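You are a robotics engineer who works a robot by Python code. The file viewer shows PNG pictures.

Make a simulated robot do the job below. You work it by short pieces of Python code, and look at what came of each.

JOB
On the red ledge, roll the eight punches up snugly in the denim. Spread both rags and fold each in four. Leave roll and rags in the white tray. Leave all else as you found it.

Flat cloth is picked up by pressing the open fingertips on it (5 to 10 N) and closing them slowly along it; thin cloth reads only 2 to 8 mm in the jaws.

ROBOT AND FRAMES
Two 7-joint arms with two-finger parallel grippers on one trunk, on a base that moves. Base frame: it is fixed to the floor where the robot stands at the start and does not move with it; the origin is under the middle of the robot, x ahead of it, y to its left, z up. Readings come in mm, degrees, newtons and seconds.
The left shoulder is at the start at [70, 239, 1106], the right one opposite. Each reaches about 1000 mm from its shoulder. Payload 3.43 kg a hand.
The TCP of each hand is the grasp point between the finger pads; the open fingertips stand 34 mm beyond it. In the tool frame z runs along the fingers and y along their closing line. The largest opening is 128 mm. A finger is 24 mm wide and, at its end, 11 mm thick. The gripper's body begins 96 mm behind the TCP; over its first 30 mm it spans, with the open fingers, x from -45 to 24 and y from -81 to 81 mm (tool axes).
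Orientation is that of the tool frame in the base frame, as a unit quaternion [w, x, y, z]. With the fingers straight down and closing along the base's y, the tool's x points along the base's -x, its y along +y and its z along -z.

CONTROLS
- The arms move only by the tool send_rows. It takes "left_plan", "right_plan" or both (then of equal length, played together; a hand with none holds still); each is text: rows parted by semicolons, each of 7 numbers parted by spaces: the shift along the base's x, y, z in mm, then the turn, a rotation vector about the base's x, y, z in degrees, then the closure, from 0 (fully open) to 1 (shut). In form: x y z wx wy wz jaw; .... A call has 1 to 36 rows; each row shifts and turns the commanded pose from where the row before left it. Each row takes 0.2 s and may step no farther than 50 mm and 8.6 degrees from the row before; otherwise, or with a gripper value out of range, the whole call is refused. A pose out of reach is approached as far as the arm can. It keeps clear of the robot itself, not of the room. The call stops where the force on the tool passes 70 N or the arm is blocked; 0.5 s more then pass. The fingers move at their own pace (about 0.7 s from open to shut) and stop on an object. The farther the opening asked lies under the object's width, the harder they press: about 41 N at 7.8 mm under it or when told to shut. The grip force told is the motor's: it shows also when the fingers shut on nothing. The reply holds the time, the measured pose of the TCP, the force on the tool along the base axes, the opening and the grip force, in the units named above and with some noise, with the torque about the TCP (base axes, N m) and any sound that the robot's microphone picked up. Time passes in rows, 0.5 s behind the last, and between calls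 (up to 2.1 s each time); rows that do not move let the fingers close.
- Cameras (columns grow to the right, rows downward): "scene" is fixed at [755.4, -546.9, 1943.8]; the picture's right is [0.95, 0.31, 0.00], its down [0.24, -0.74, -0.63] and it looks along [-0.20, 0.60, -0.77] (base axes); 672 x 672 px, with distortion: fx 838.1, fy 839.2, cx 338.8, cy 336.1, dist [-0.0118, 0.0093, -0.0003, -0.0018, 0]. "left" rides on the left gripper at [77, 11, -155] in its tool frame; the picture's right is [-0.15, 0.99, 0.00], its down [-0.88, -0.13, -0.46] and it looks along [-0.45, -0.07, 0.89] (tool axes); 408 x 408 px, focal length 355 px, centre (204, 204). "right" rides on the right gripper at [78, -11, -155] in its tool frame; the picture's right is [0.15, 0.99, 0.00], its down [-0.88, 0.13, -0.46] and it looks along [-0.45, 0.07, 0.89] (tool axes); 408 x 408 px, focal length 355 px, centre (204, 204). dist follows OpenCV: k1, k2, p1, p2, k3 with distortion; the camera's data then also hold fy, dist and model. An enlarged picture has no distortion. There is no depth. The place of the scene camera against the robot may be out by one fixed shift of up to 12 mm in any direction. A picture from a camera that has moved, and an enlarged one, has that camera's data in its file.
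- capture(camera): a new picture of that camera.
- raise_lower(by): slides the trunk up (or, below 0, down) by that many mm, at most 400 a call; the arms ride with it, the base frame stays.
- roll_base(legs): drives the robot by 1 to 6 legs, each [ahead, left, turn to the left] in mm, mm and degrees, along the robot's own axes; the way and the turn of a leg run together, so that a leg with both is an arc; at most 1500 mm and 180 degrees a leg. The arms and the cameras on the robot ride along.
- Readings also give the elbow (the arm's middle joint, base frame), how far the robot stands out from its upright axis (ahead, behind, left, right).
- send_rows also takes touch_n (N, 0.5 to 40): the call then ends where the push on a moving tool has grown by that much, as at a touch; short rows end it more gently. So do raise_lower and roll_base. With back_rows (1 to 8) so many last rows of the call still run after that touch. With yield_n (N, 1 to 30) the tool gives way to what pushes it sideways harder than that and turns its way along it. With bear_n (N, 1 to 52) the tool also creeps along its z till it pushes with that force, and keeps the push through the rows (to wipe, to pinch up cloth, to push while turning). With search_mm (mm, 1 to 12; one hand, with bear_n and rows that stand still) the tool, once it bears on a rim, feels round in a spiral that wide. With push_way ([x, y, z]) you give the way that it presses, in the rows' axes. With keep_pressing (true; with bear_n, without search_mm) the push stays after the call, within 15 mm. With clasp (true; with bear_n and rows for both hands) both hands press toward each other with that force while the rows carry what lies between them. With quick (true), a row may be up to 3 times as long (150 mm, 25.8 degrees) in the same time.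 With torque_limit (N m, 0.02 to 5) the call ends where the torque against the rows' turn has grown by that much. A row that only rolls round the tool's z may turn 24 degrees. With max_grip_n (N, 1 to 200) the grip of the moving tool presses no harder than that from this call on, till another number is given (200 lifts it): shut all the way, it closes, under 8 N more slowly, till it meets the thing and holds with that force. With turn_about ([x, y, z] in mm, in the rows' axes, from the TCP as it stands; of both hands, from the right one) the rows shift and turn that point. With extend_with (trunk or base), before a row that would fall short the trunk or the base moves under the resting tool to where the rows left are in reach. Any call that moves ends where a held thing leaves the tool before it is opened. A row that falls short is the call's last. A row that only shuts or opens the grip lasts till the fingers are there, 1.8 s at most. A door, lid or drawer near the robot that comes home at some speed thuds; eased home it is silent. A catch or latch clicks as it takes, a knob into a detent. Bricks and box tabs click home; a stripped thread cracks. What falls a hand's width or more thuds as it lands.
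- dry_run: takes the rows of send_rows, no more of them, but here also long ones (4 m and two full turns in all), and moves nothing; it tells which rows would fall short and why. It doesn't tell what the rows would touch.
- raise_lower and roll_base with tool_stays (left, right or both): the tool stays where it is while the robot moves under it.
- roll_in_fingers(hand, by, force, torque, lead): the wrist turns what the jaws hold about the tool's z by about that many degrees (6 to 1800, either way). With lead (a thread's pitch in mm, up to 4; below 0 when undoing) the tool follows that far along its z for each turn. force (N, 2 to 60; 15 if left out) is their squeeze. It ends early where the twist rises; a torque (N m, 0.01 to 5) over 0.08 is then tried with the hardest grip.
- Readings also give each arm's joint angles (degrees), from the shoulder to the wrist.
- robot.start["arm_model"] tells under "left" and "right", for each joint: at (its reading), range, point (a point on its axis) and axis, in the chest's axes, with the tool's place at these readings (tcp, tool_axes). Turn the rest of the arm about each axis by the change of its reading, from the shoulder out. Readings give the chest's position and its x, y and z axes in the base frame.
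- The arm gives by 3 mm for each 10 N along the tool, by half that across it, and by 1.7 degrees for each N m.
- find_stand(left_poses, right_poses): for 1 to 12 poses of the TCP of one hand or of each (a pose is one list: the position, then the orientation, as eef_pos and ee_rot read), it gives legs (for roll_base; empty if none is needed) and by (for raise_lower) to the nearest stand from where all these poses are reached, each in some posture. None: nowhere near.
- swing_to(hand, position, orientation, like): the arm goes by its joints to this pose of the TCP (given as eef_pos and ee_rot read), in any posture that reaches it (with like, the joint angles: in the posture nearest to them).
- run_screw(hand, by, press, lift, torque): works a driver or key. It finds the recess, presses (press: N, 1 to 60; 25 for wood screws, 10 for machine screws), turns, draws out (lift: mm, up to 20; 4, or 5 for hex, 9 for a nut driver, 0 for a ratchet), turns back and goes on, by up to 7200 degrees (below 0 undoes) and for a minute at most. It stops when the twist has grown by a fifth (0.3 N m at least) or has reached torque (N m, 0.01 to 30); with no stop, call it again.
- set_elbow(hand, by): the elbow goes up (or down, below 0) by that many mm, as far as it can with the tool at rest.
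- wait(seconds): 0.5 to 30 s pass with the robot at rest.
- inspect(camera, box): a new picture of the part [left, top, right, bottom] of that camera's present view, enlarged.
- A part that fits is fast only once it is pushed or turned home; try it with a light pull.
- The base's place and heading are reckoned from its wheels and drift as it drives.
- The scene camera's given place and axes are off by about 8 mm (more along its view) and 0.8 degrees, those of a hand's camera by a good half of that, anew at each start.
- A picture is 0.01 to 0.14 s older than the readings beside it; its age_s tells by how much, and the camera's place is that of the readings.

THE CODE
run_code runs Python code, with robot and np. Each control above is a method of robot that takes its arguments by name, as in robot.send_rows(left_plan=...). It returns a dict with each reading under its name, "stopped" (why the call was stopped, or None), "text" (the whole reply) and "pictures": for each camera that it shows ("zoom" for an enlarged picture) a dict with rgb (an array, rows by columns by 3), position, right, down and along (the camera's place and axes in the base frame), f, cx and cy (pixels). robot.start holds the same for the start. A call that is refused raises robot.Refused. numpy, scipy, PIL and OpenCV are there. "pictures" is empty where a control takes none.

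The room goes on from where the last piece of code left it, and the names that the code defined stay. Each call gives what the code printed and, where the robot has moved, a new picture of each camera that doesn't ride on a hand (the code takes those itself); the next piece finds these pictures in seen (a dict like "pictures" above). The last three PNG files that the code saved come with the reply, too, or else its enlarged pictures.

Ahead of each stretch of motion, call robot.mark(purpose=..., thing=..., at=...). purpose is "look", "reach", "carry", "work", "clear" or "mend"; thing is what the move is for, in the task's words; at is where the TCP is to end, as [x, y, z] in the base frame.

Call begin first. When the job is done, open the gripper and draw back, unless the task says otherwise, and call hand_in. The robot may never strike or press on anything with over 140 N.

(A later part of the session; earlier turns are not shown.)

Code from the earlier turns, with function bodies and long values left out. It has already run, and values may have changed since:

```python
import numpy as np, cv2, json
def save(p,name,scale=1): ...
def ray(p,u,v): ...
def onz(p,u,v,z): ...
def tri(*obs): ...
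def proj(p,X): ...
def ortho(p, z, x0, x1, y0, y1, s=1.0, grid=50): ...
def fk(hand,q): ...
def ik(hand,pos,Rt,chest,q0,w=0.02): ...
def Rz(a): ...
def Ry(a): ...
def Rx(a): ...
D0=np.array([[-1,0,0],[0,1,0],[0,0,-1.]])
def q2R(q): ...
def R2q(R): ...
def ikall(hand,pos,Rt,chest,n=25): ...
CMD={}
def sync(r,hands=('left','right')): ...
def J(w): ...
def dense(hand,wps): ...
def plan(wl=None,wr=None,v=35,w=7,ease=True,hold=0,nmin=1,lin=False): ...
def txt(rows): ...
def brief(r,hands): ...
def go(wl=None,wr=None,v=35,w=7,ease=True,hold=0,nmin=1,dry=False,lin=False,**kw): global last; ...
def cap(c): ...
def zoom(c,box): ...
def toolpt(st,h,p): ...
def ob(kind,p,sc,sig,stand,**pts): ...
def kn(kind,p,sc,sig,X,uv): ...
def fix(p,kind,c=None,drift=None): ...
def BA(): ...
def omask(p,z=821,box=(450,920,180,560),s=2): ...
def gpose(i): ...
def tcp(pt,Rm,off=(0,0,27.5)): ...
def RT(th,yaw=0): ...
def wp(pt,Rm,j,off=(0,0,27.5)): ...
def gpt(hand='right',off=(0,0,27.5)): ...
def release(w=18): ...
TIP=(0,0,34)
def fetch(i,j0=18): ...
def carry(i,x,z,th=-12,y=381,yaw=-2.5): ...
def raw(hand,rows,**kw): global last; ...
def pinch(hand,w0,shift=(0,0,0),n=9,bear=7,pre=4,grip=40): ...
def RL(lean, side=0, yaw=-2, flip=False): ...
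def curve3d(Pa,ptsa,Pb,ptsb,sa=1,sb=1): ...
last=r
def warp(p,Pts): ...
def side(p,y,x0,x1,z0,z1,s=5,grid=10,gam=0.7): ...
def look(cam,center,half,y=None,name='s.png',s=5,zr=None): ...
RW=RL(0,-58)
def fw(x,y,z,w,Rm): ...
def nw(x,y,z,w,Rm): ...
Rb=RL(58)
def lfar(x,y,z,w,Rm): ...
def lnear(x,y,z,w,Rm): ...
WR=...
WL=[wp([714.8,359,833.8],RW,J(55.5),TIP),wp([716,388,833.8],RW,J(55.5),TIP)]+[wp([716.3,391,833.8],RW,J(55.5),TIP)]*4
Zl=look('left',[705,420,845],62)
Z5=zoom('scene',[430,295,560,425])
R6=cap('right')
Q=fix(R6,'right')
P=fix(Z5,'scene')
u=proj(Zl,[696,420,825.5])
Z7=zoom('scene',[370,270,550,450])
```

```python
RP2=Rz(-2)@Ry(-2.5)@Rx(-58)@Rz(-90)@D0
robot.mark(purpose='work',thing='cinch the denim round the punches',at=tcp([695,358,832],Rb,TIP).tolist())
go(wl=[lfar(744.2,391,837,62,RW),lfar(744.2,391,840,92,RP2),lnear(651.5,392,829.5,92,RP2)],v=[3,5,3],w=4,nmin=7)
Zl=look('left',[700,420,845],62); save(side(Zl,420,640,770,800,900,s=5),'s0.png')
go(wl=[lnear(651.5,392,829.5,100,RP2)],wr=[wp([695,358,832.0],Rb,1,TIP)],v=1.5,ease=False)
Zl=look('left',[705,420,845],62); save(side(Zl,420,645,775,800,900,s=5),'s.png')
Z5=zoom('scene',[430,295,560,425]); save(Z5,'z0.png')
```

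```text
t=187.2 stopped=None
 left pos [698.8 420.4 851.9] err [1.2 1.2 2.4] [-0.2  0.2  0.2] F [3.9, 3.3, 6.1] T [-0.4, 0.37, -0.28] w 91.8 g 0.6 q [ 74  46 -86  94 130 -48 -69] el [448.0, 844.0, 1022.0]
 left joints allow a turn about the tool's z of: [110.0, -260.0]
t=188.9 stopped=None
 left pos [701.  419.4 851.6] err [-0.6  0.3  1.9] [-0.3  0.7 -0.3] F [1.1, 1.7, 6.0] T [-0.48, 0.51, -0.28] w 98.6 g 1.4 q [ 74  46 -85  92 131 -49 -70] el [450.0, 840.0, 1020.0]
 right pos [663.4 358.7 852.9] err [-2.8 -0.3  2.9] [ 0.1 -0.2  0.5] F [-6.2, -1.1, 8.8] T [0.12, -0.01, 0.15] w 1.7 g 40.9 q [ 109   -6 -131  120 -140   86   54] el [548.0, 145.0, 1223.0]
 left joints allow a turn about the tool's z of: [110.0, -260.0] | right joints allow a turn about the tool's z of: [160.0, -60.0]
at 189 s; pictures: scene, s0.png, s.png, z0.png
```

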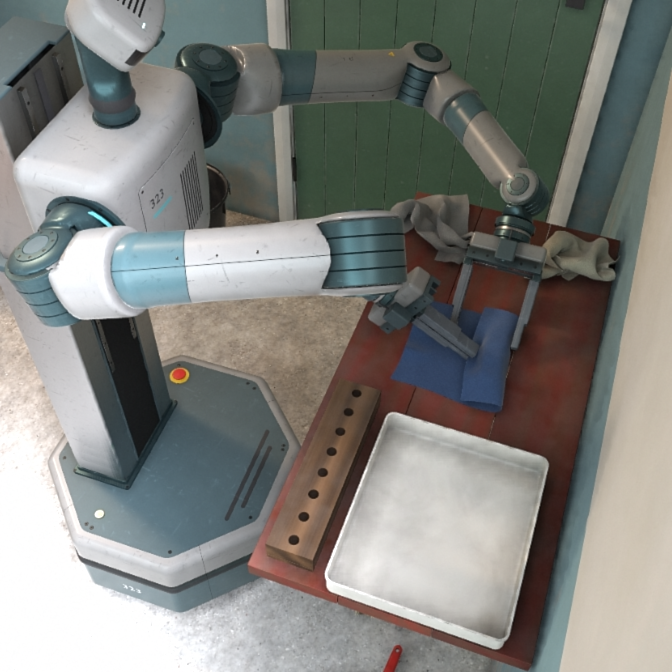

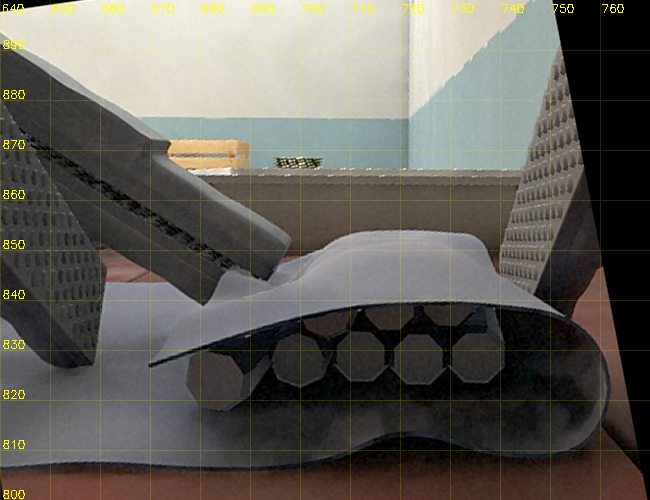

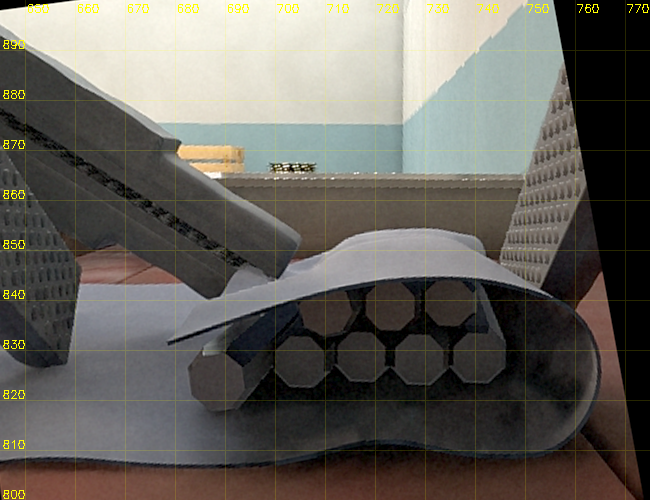

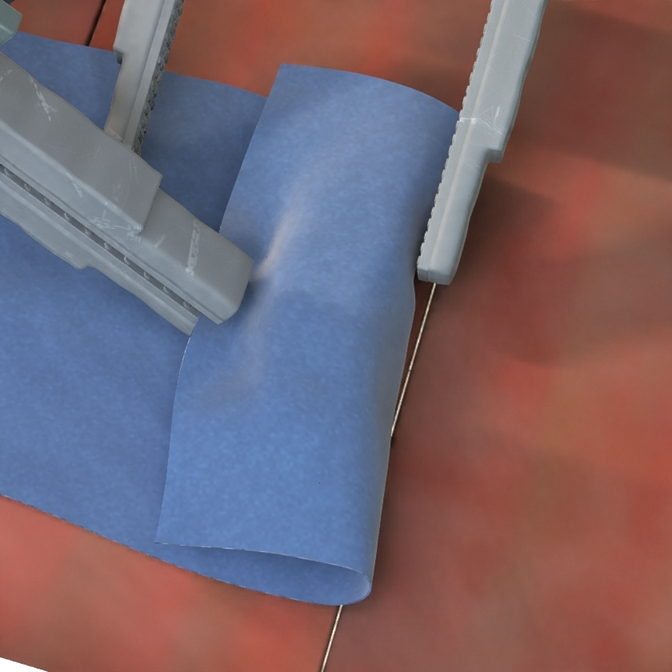

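```python
robot.mark(purpose='work',thing='lay the denim flap on the punches',at=tcp([700,358,858],RL(50),TIP).tolist())
WR=[wp([688,358,838],Rb,1,TIP),wp([686,358,860],RL(55),1,TIP),wp([700,358,862],RL(50),1,TIP)]
WL=[lnear(651.5,392,828.8,100,RP2),lnear(650,392,828.8,102,RP2),lnear(603,393.5,828.8,127,RP2)]
go(wl=WL,wr=WR,v=[5,12,7],w=5)
Zl=look('left',[690,420,845],62); save(side(Zl,420,625,755,800,900,s=5),'s.png')
Z5=zoom('scene',[370,270,550,450]); save(ortho(fix(Z5,'scene'),821,490,760,230,500,3,grid=20),'o.png')
```

```text
t=192.1 stopped=None
 left pos [668.8 420.4 852.1] err [2.2 0.3 2.5] [-0.4  0.6  0.3] F [6.8, -0.4, 7.1] T [-0.49, 0.58, -0.17] w 126.8 g 0.1 q [ 74  49 -86 100 128 -45 -66] el [432.0, 860.0, 1022.0]
 right pos [673.6 358.3 884. ] err [-0.4 -0.6  0.1] [-0.1 -0.1  0.4] F [-1.6, -0.7, 0.9] T [0.09, -0.01, 0.13] w 1.7 g 41.1 q [ 114   -1 -126  118 -130   77   45] el [540.0, 113.0, 1261.0]
 left joints allow a turn about the tool's z of: [110.0, -260.0] | right joints allow a turn about the tool's z of: [180.0, -90.0]
at 192 s; pictures: scene, s.png, o.png
```

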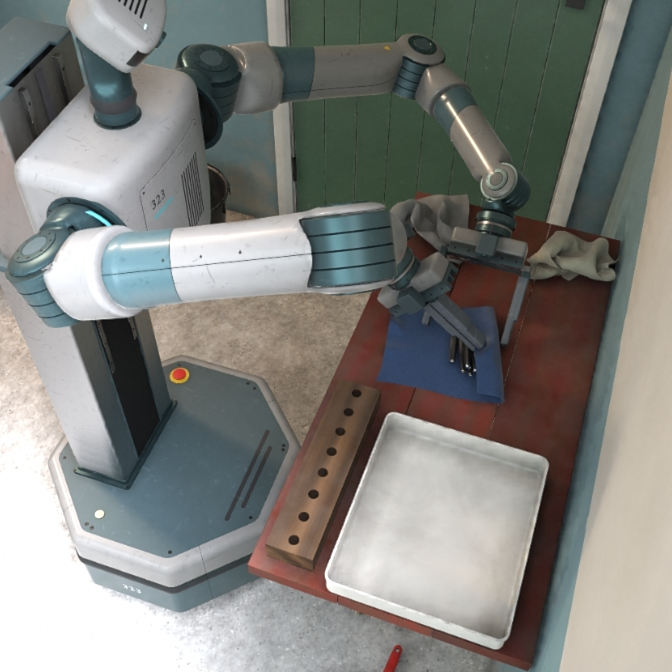

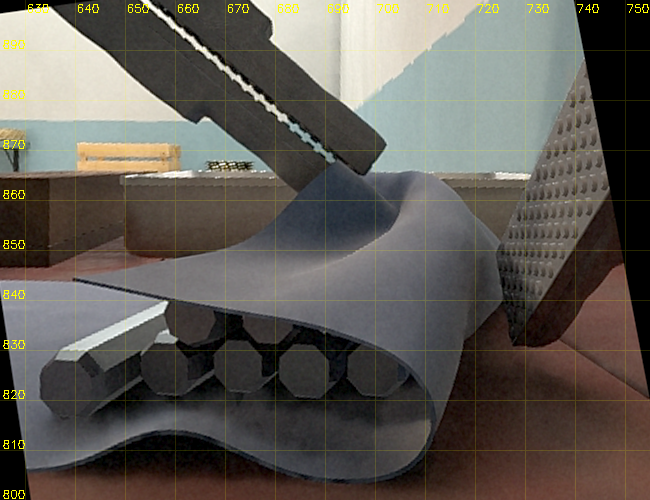

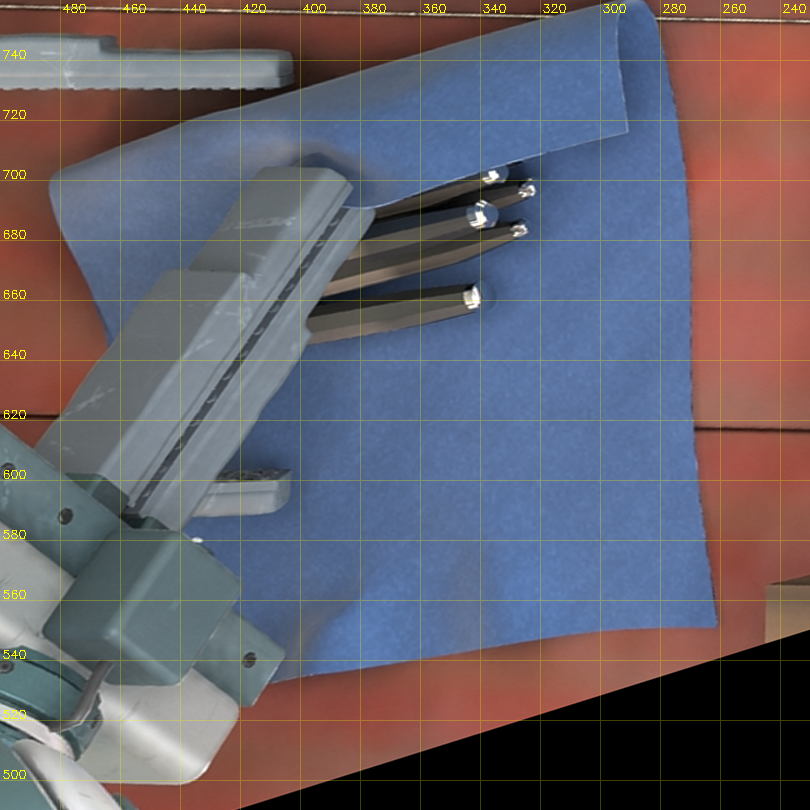

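```python
YC=7.0
N0=np.array([539,361.]);U=np.array([np.cos(np.radians(YC)),np.sin(np.radians(YC))]);V=np.array([-U[1],U[0]])
def cf(s,v,z): return np.r_[N0+s*U+v*V,z]
RWALL=RL(0,-52,yaw=3)
robot.mark(purpose='work',thing='back the fold of the denim',at=tcp(cf(208.5,-11,832.5),RWALL,TIP).tolist())
c=gpt('left',TIP)
WL=[wp(c+[0,3,12],RP2,J(127),TIP),wp([700,412,872],RL(0,-55,yaw=0),J(100),TIP),wp([752,405,868],RWALL,J(0),TIP),wp(cf(216,-11,838),RWALL,1,TIP),wp(cf(208.5,-11,832.5),RWALL,1,TIP)]
WR=[wp([700,359,862],RL(50),1,TIP),wp([700,368,860],RL(50,yaw=3),1,TIP),wp(cf(161,-3,857),RL(50,yaw=YC),1,TIP),wp(cf(161,-3,857),RL(50,yaw=YC),1,TIP),wp(cf(161,-3,857),RL(50,yaw=YC),1,TIP)]
go(wl=WL,wr=WR,v=[8,16,12,14,6],w=6)
Zl=look('left',[700,420,845],62); save(side(Zl,425,625,765,800,900,s=5),'s.png')
Z5=zoom('scene',[370,270,550,450]); save(ortho(fix(Z5,'scene'),821,500,780,230,500,3,grid=20),'o.png')
```

```text
t=196.0 stopped=None
 left pos [746.4 402.9 851.5] err [ 0.5  0.7 -1.9] [-0.  -0.1  0. ] F [1.9, 0.4, -1.4] T [-0.26, 0.16, -0.24] w 0.0 g 31.9 q [ 80  40 -90  87 125 -48 -60] el [481.0, 810.0, 1044.0]
 right pos [673.1 373.9 878.5] err [-0.2 -0.6 -0.4] [0.  0.2 0.2] F [-0.9, -0.7, 1.1] T [0.1, 0.07, 0.08] w 1.7 g 40.8 q [ 113    0 -127  120 -137   72   40] el [542.0, 102.0, 1257.0]
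 left joints allow a turn about the tool's z of: [120.0, -250.0] | right joints allow a turn about the tool's z of: [190.0, -80.0]
at 196 s; pictures: scene, s.png, o.png
```

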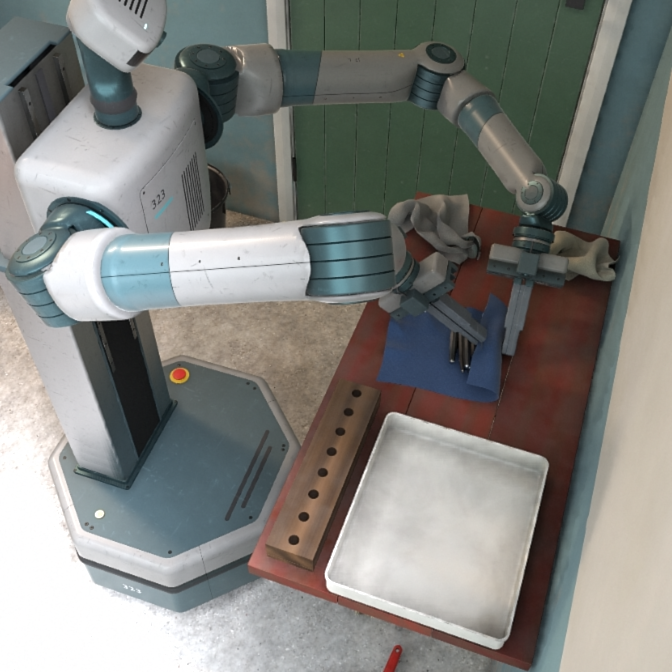

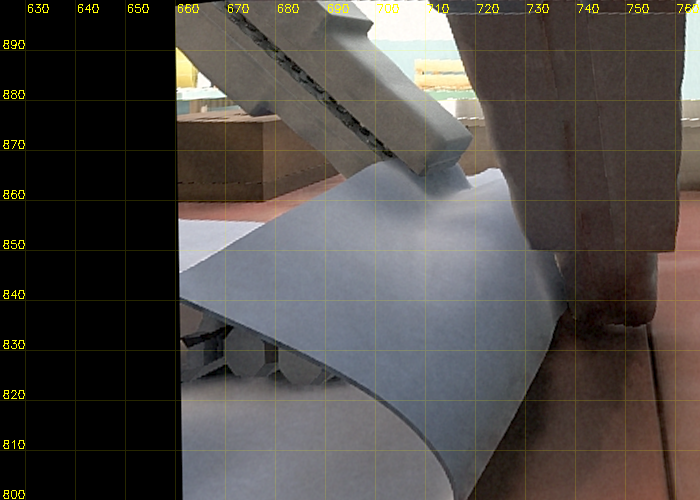

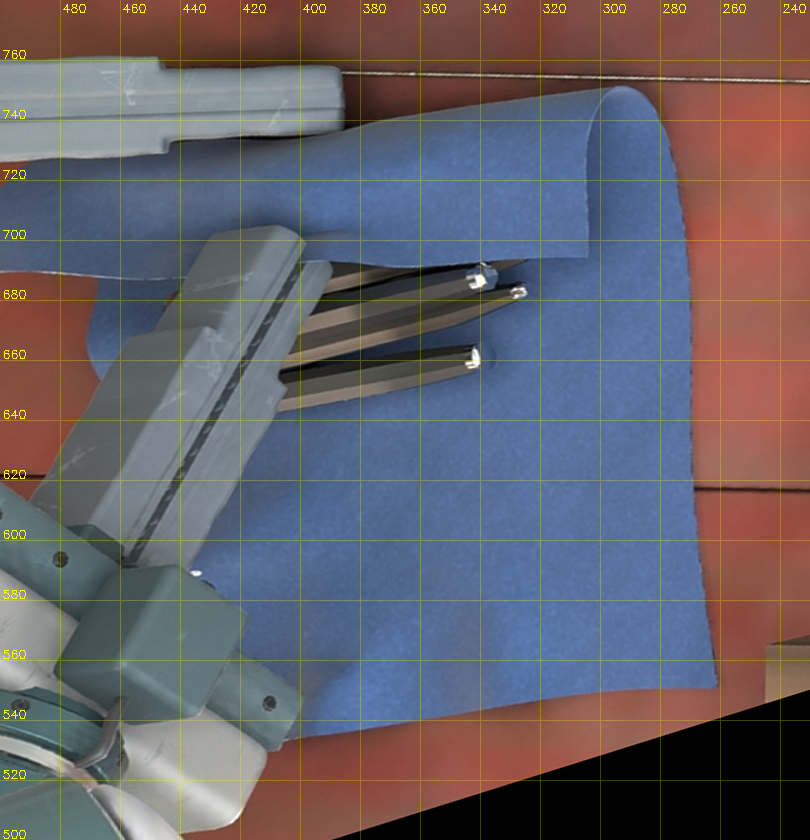

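```python
robot.mark(purpose='reach',thing="denim's near edge",at=tcp(cf(17,0,824),RL(0,yaw=YC),TIP).tolist())
c=gpt('right',TIP);Rc=CMD['right'][1]
go(wr=[wp(c,Rc,J(9),TIP)])
go(wr=[wp(c-20*Rc[:,2]+[0,0,-3],Rc,J(10),TIP),wp(cf(80,0,875),RL(25,yaw=YC),J(24),TIP),wp(cf(19,0,850),RL(2,yaw=YC),J(24),TIP),wp(cf(17,0,836),RL(0,yaw=YC),J(24),TIP)],v=[10,25,25,12],w=7)
Z5=zoom('scene',[370,270,550,450]); save(ortho(fix(Z5,'scene'),821,500,780,230,500,3,grid=20),'o.png')
R6=cap('right'); save(R6,'r.png',2)
L6=cap('left'); save(L6,'l.png',2)
```

```text
t=196.6 stopped=None
 right pos [673.2 374.4 878.5] err [-0.1 -0.1 -0.4] [-0.1  0.3  0.2] F [-1.0, -0.7, 0.9] T [0.08, 0.04, 0.11] w 9.2 g 0.1 q [ 113    0 -127  119 -136   72   40] el [542.0, 103.0, 1257.0]
 right joints allow a turn about the tool's z of: [190.0, -80.0]
t=199.8 stopped=None
 right pos [555.7 363.  870.4] err [-0.2 -0.1  0.4] [ 0.4  0.3 -0. ] F [-0.1, -0.1, 1.2] T [0.04, -0.01, 0.0] w 25.2 g 0.1 q [ 112    7 -115  110  -75   62   -3] el [543.0, 55.0, 1255.0]
 right joints allow a turn about the tool's z of: [210.0, -170.0]
at 200 s; pictures: scene, o.png, r.png, l.png
```

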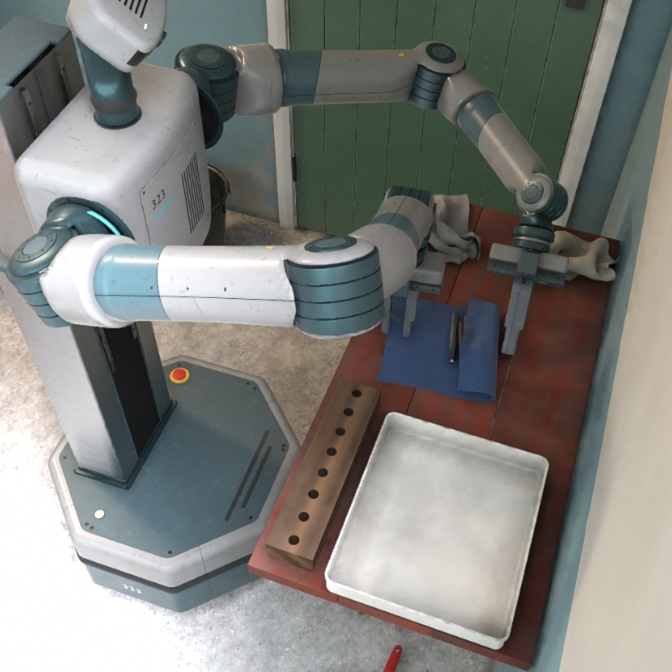

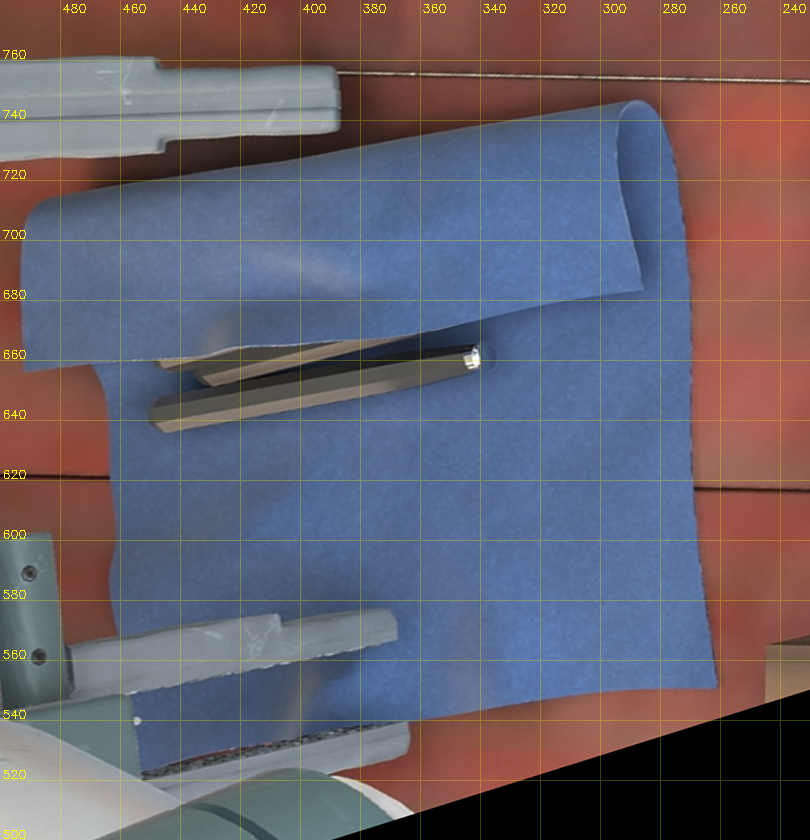

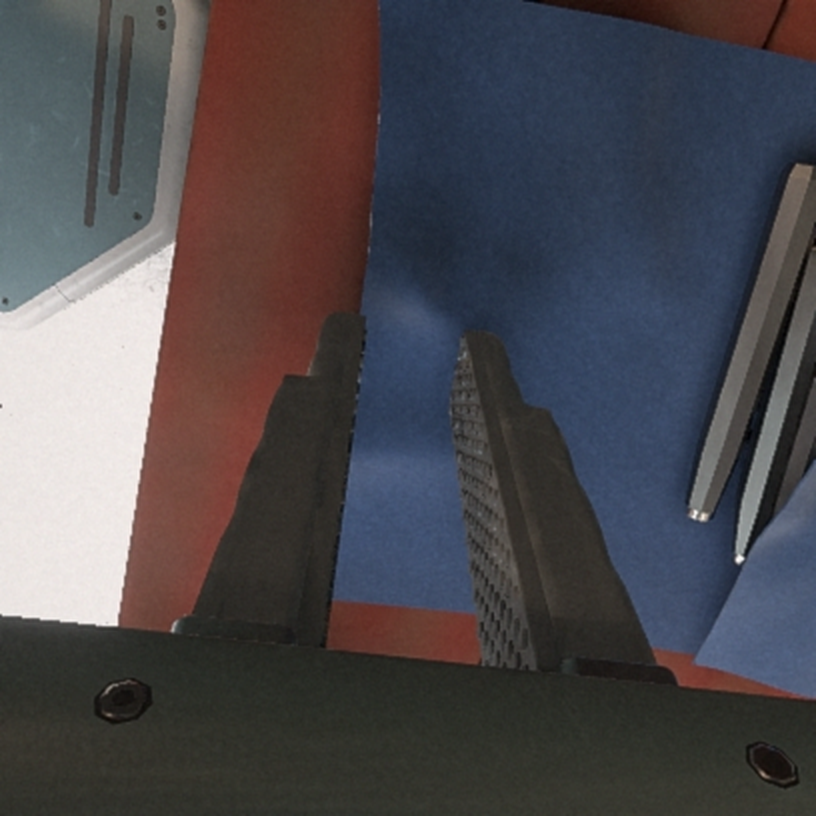

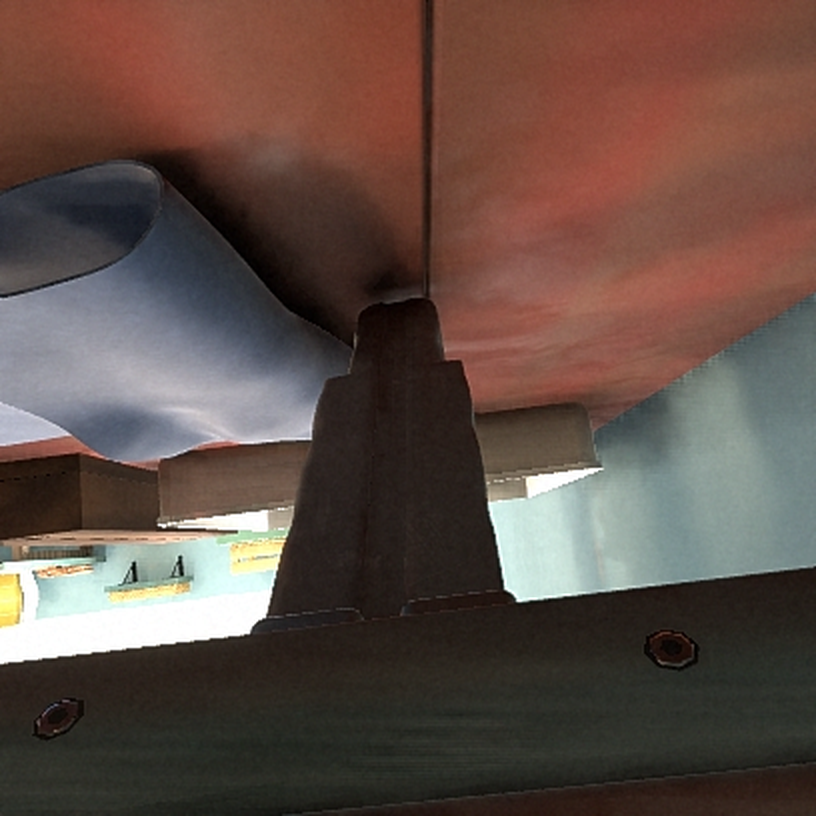

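```python
robot.mark(purpose='work',thing="pinch the denim's near edge",at=tcp(cf(27,0,821),RL(0,yaw=YC),TIP).tolist())
go(wr=[wp(cf(18,1,823.5),RL(0,yaw=YC),J(24),TIP)],v=7)
pinch('right',24,(9*U[0],9*U[1],0),n=8,pre=3)
Z5=zoom('scene',[365,275,515,425]); save(Z5,'z0.png')
R6=cap('right'); save(R6,'r.png',2)
```

```text
t=201.1 stopped=None
 right pos [556.8 364.4 858. ] err [0.1 0.2 0.5] [ 0.2  0.3 -0. ] F [-0.1, 0.0, 1.2] T [0.01, -0.02, -0.01] w 24.1 g 0.0 q [ 111    6 -116  109  -76   61   -2] el [545.0, 61.0, 1250.0]
 right joints allow a turn about the tool's z of: [210.0, -170.0]
t=203.8 stopped=None
 right pos [564.9 365.2 855.2] err [0. 0. 0.] [0. 0. 0.] F [-1.9, -0.5, 6.2] T [0.08, -0.03, -0.01] w 2.0 g 40.7 q [ 111    6 -116  108  -76   62   -4] el [547.0, 62.0, 1245.0]
 right joints allow a turn about the tool's z of: [210.0, -170.0]
at 204 s; pictures: scene, z0.png, r.png
```

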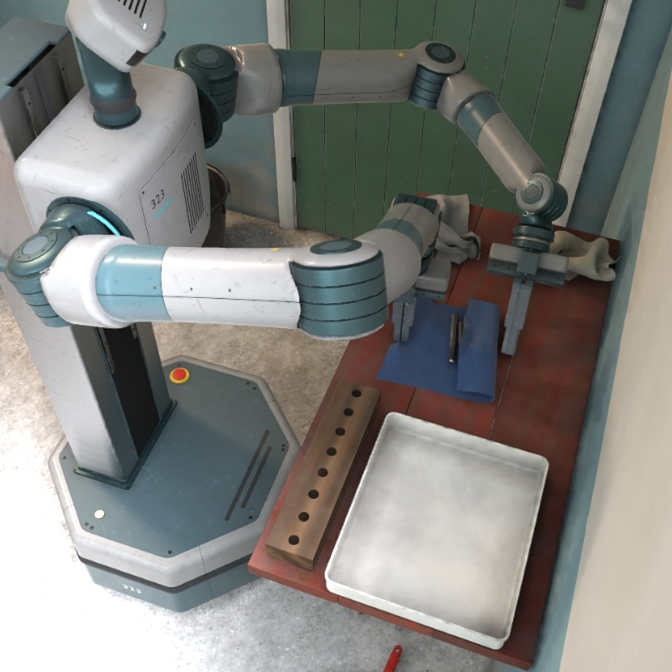

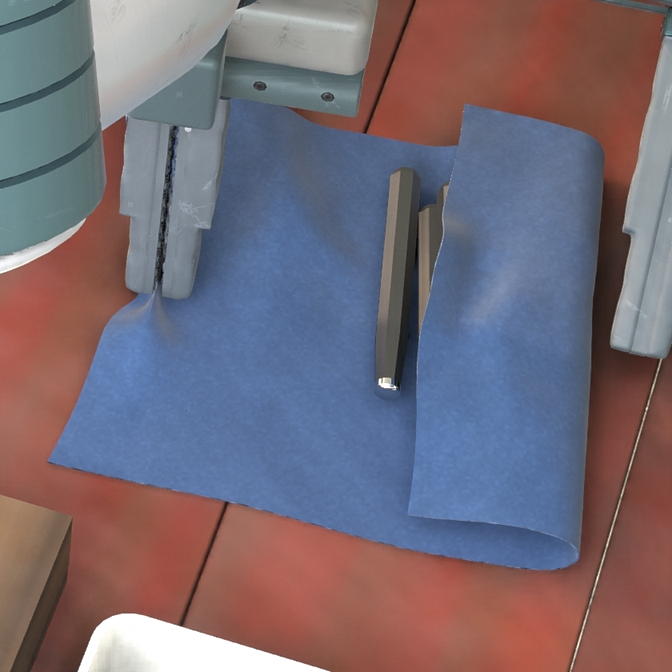

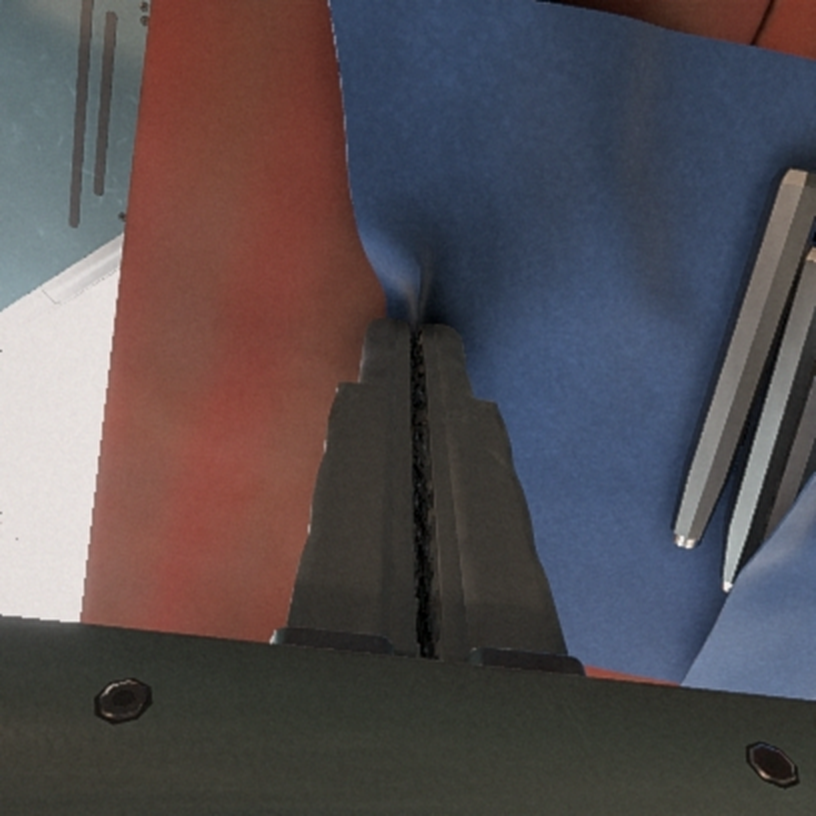

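```python
robot.mark(purpose='work',thing='gather the punches with the denim',at=tcp(cf(99,0,923),RL(8,yaw=YC),TIP).tolist())
raw('right',[[1,0,4,0,0,0,1],[2,0.2,8,0,0,0,1]])
sync(last,['right'])
go(wr=[wp(cf(48,0.5,872),RL(6,yaw=YC),1,TIP),wp(cf(80,0,898),RL(8,yaw=YC),1,TIP),wp(cf(99,0,921),RL(8,yaw=YC),1,TIP)],v=[14,10,6],w=6)
brief(last,['left'])
Z5=zoom('scene',[405,280,535,410]); save(Z5,'z0.png')
R6=cap('right'); save(R6,'r.png',2)
L6=cap('left'); save(np.rot90(L6['rgb'],2),'l.png',2)
```

```text
t=204.8 stopped=None
 right pos [568.7 365.2 865. ] err [0. 0. 0.] [0. 0. 0.] F [-0.3, 0.0, 0.4] T [0.01, -0.03, -0.02] w 2.0 g 40.8 q [ 111    6 -116  107  -75   63   -4] el [545.0, 59.0, 1250.0]
 right joints allow a turn about the tool's z of: [210.0, -170.0]
t=208.1 stopped=None
 right pos [632.1 372.7 954.2] err [-0.5  0.2 -0.5] [-0.2  0.   0.1] F [0.3, -0.5, -1.0] T [0.12, 0.07, 0.0] w 2.0 g 41.3 q [ 118    7 -112  100  -73   68  -11] el [525.0, 54.0, 1296.0]
 right joints allow a turn about the tool's z of: [210.0, -160.0]
t=208.1 stopped=None
 left pos [746.5 403.3 852.2] err [ 0.6  1.1 -1.2] [-0.  -0.1  0. ] F [2.0, 0.7, -1.8] T [-0.32, 0.17, -0.29] w 0.0 g 32.2 q [ 80  40 -90  87 125 -48 -60] el [481.0, 810.0, 1044.0]
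 right joints allow a turn about the tool's z of: [210.0, -160.0]
at 208 s; pictures: scene, z0.png, r.png, l.png
```

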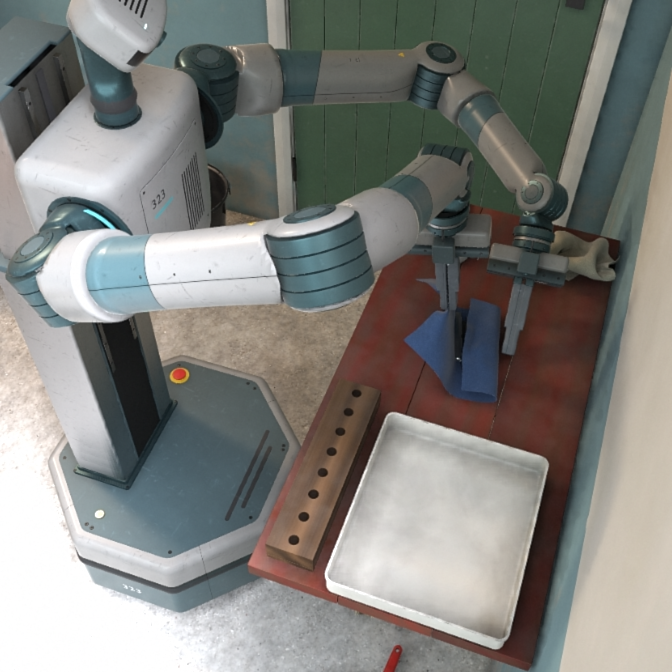

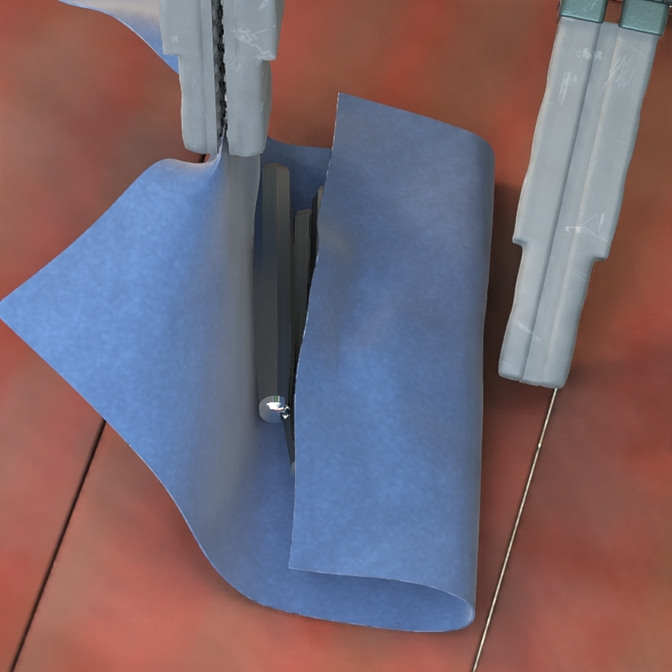

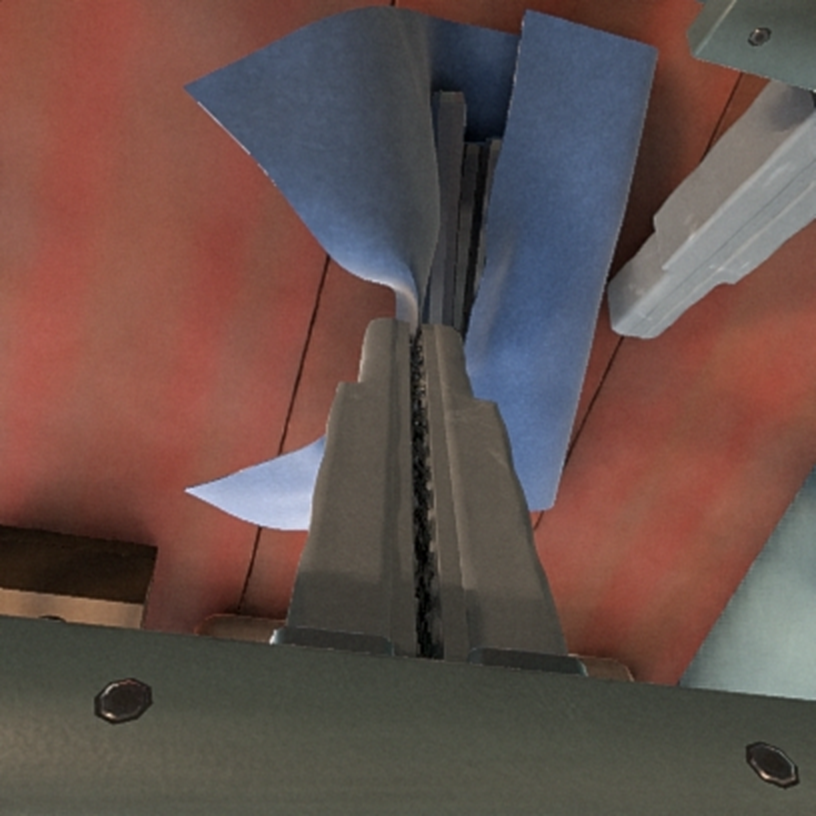

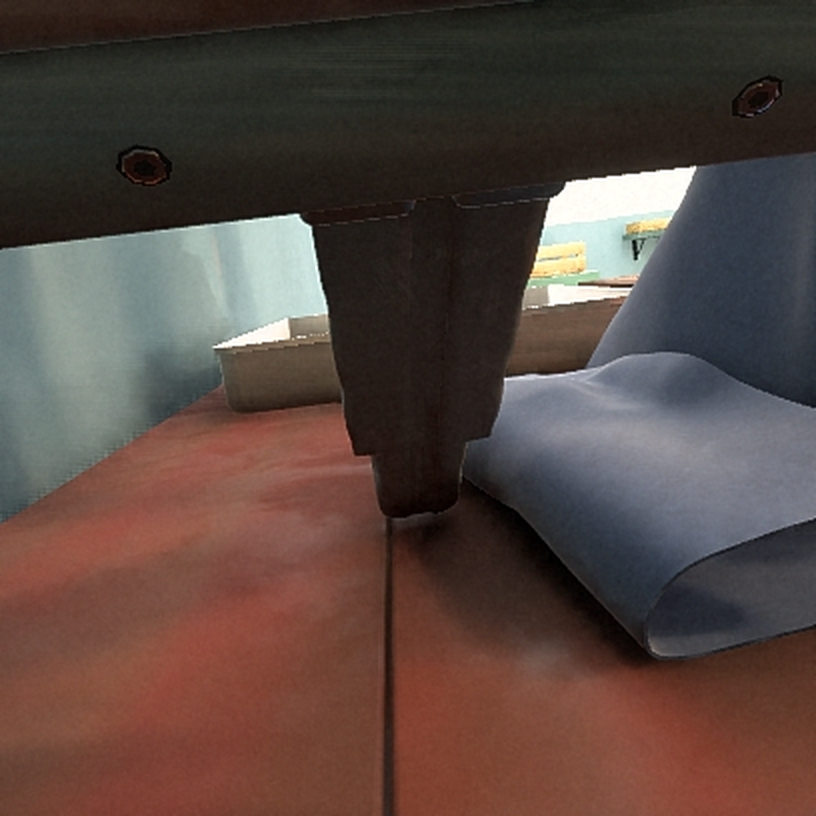

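```python
def sv(X): d=np.array(X[:2])-N0; return np.array([d@U,d@V,X[2]])
P=fix(Z5,'scene');Q=fix(R6,'right')
print('front head',sv(tri((P,278,165),(Q,451/2,92/2))[0]))
print('flap corners',sv(tri((P,339,93),(Q,527/2,12/2))[0]), [sv(onz(P,289,568,z)) for z in (835,842)])
print('tip',[sv(onz(P,274,409,z)) for z in (830,836,842)])
print('2nd head',sv(tri((P,304,210),(Q,476/2,142/2))[0]))
print('fold',[sv(onz(P,*uv,831)) for uv in [(494,160),(484,330),(474,600)]])
print('edge',[sv(onz(P,*uv,847)) for uv in [(323,190),(315,260),(303,330),(296,420)]])
Zr=zoom('right',[190,30,300,200]); save(Zr,'r.png',2)
Z6=zoom('scene',[435,300,505,380]); save(Z6,'z.png')
```

```text
front head [116.6  66.4 834.3]
flap corners [133.9  93.6 845.5] [array([ 140.2, -101.6,  835. ]), array([ 140. , -106.8,  842. ])]
tip [array([128.3, -35.1, 830. ]), array([128.2, -39.9, 836. ]), array([128.1, -44.7, 842. ])]
2nd head [128.5  50.9 831.5]
fold [array([189.6,  87.3, 831. ]), array([192.6,  11.5, 831. ]), array([198.8, -98.9, 831. ])]
edge [array([133.3,  47.4, 847. ]), array([134.1,  16.3, 847. ]), array([133.5, -14.2, 847. ]), array([135.4, -51.7, 847. ])]
at 208 s; pictures: r.png, z.png
```

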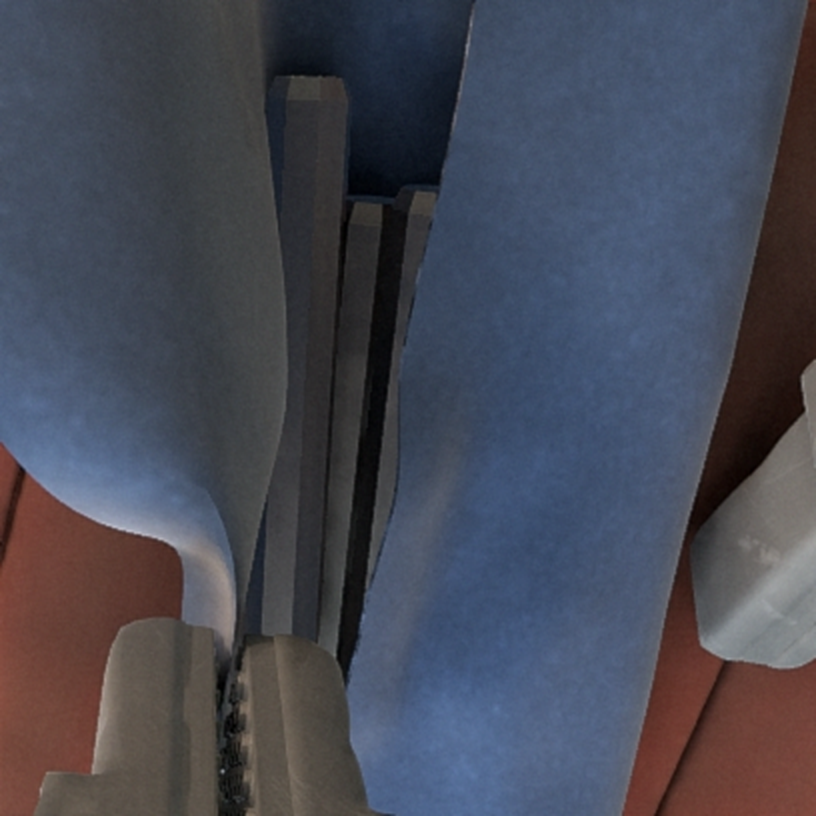

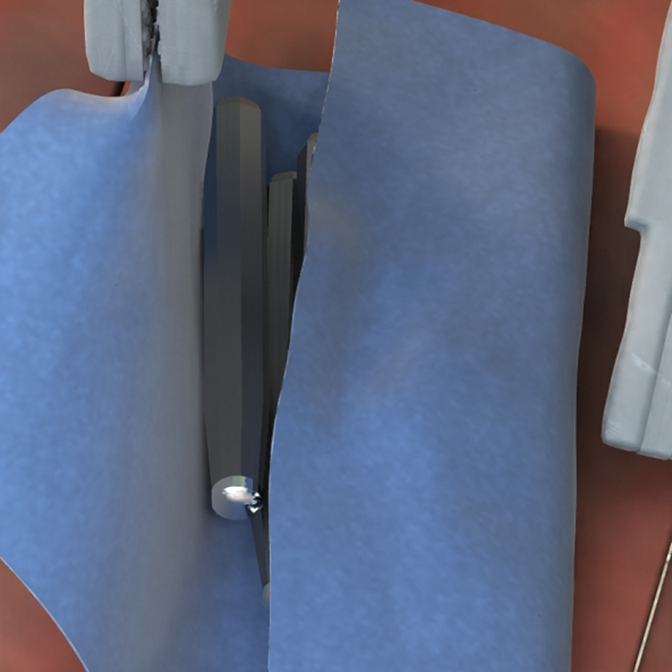

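```python
go(wr=[wp(cf(120,0,919),RL(3,yaw=YC),1,TIP),wp(cf(141,0,916),RL(-3,yaw=YC),1,TIP),wp(cf(160,0,930),RL(-6,yaw=YC),1,TIP)],v=[10,10,5],w=6)
brief(last,['left'])
Z5=zoom('scene',[415,280,535,410]); save(Z5,'z0.png')
R6=cap('right'); save(R6,'r.png',2)
L6=cap('left'); save(np.rot90(L6['rgb'],2),'l.png',2)
```

```text
t=211.1 stopped=None
 right pos [701.2 380.6 963.2] err [-0.1 -0.3 -0.6] [ 0.2 -0.1  0.2] F [0.0, -0.1, -1.5] T [0.04, 0.08, -0.03] w 2.0 g 40.7 q [ 110    2 -108   72  -60   83  -34] el [547.0, 93.0, 1243.0]
 right joints allow a turn about the tool's z of: [230.0, -140.0]
t=211.1 stopped=None
 left pos [746.4 403.3 852.2] err [ 0.5  1.1 -1.2] [-0.  -0.1  0. ] F [1.9, 0.5, -1.8] T [-0.29, 0.16, -0.27] w 0.0 g 31.4 q [ 80  40 -90  87 125 -48 -59] el [480.0, 810.0, 1045.0]
 right joints allow a turn about the tool's z of: [230.0, -140.0]
at 212 s; pictures: scene, z0.png, r.png, l.png
```

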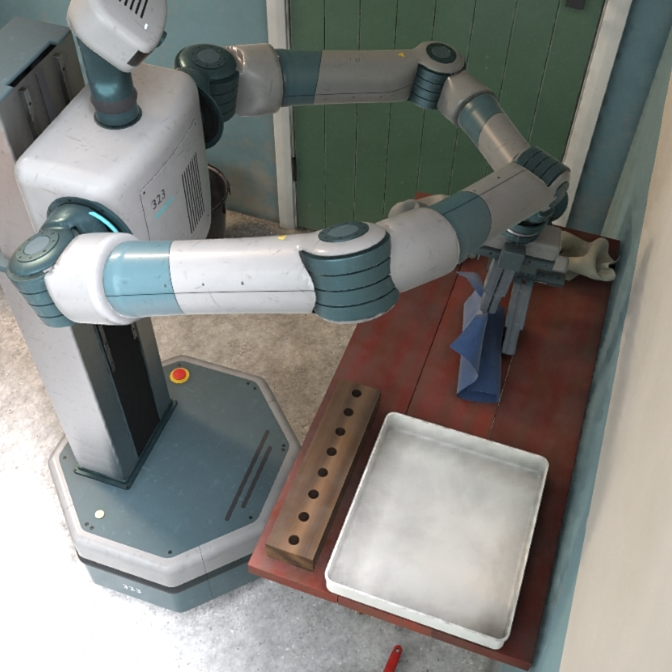

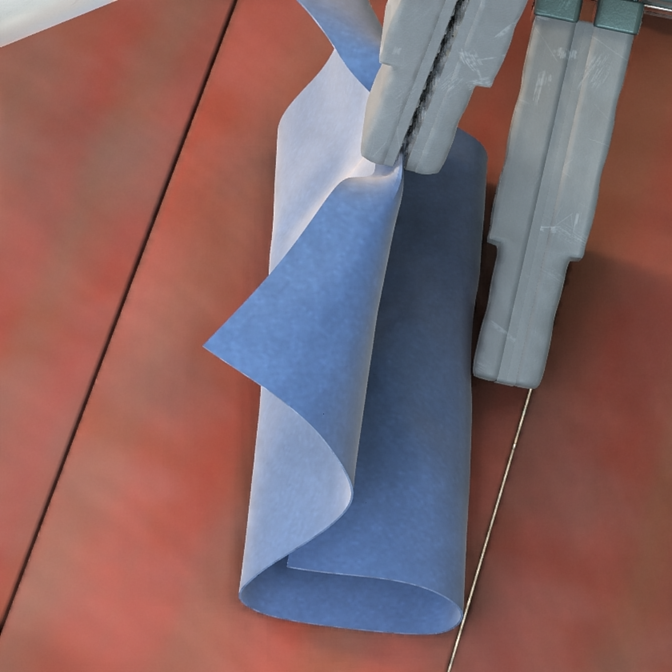

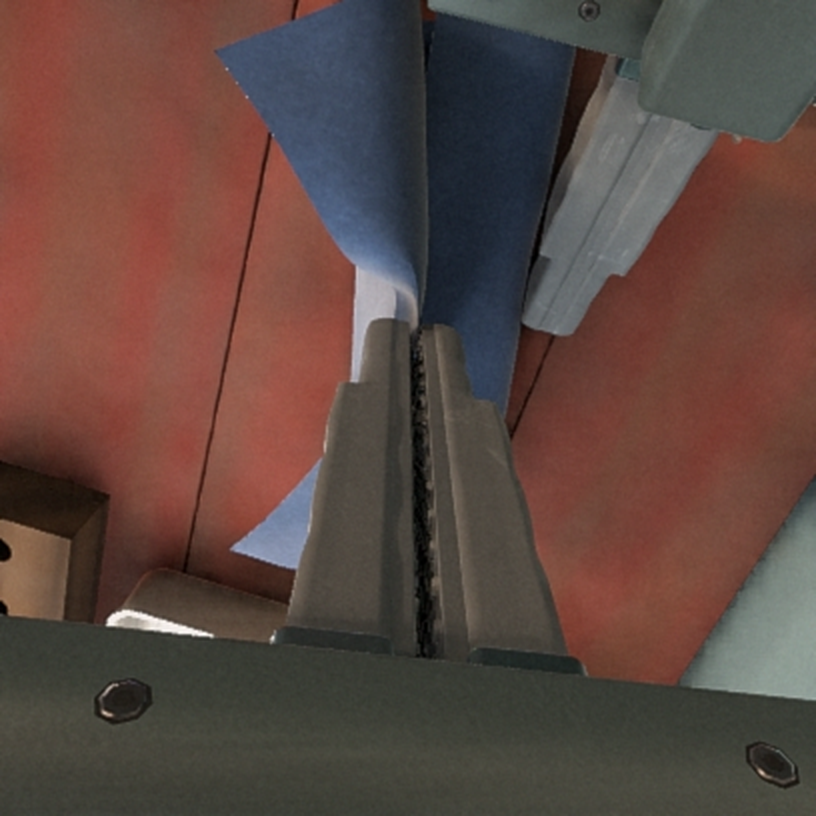

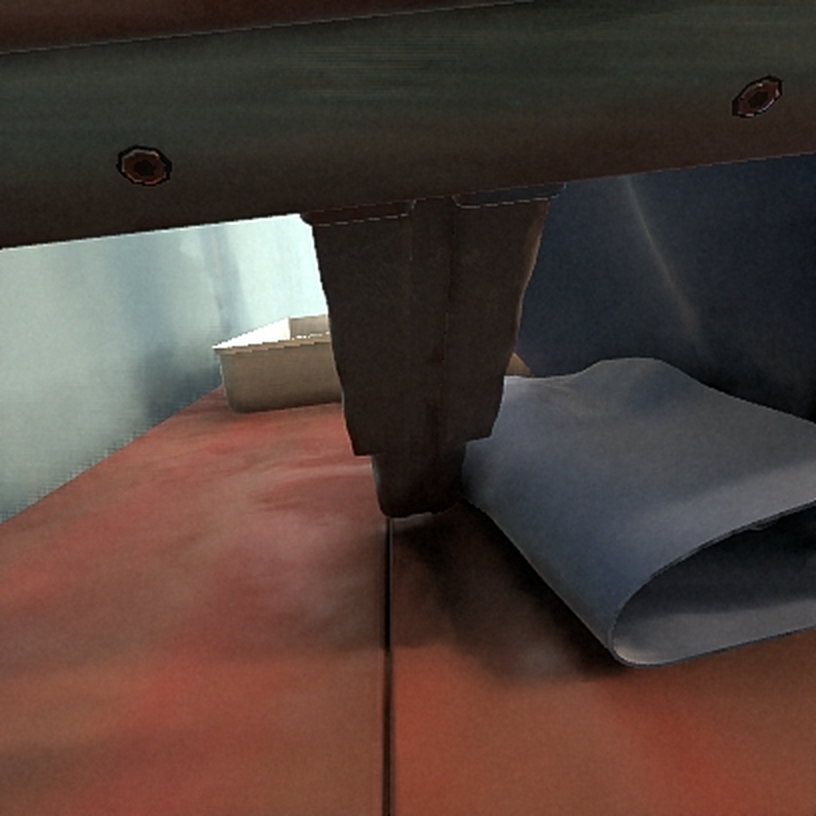

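```python
P=fix(Z5,'scene')
print('near side',[sv(onz(P,*uv,831)) for uv in [(277,160),(270,275),(258,400),(240,590)]])
print('fold',[sv(onz(P,*uv,831)) for uv in [(486,160),(472,350),(463,600)]])
go(wr=[wp(cf(167,0,940),RL(-6,yaw=YC),1,TIP),wp(cf(166,0,953),RL(-6,yaw=YC),1,TIP)],v=4,w=6)
brief(last,['left'])
Z5=zoom('scene',[415,280,535,410]); save(Z5,'z0.png')
P=fix(Z5,'scene')
R6=cap('right'); save(R6,'r.png',2)
L6=cap('left'); save(np.rot90(L6['rgb'],2),'l.png',2)
```

```text
near side [array([125.6,  73.5, 831. ]), array([129. ,  22.2, 831. ]), array([131.1, -31.4, 831. ]), array([ 134.2, -108.3,  831. ])]
fold [array([195.4,  88.3, 831. ]), array([197.7,   3.9, 831. ]), array([203.3, -97.6, 831. ])]
t=213.7 stopped=None
 right pos [707.5 381.4 986. ] err [ 0.2 -0.3 -0.8] [-0.   0.3  0.2] F [-0.2, -0.9, -2.9] T [0.16, 0.06, -0.04] w 2.0 g 41.2 q [ 111    1 -107   68  -59   86  -35] el [545.0, 99.0, 1251.0]
 right joints allow a turn about the tool's z of: [230.0, -140.0]
t=213.7 stopped=None
 left pos [747.  403.4 851.9] err [ 1.1  1.2 -1.5] [ 0.  -0.2  0.2] F [3.6, 0.9, -2.7] T [-0.29, 0.11, -0.22] w 0.0 g 31.4 q [ 80  40 -90  87 125 -48 -59] el [480.0, 810.0, 1045.0]
 right joints allow a turn about the tool's z of: [230.0, -140.0]
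at 215 s; pictures: scene, z0.png, r.png, l.png
```

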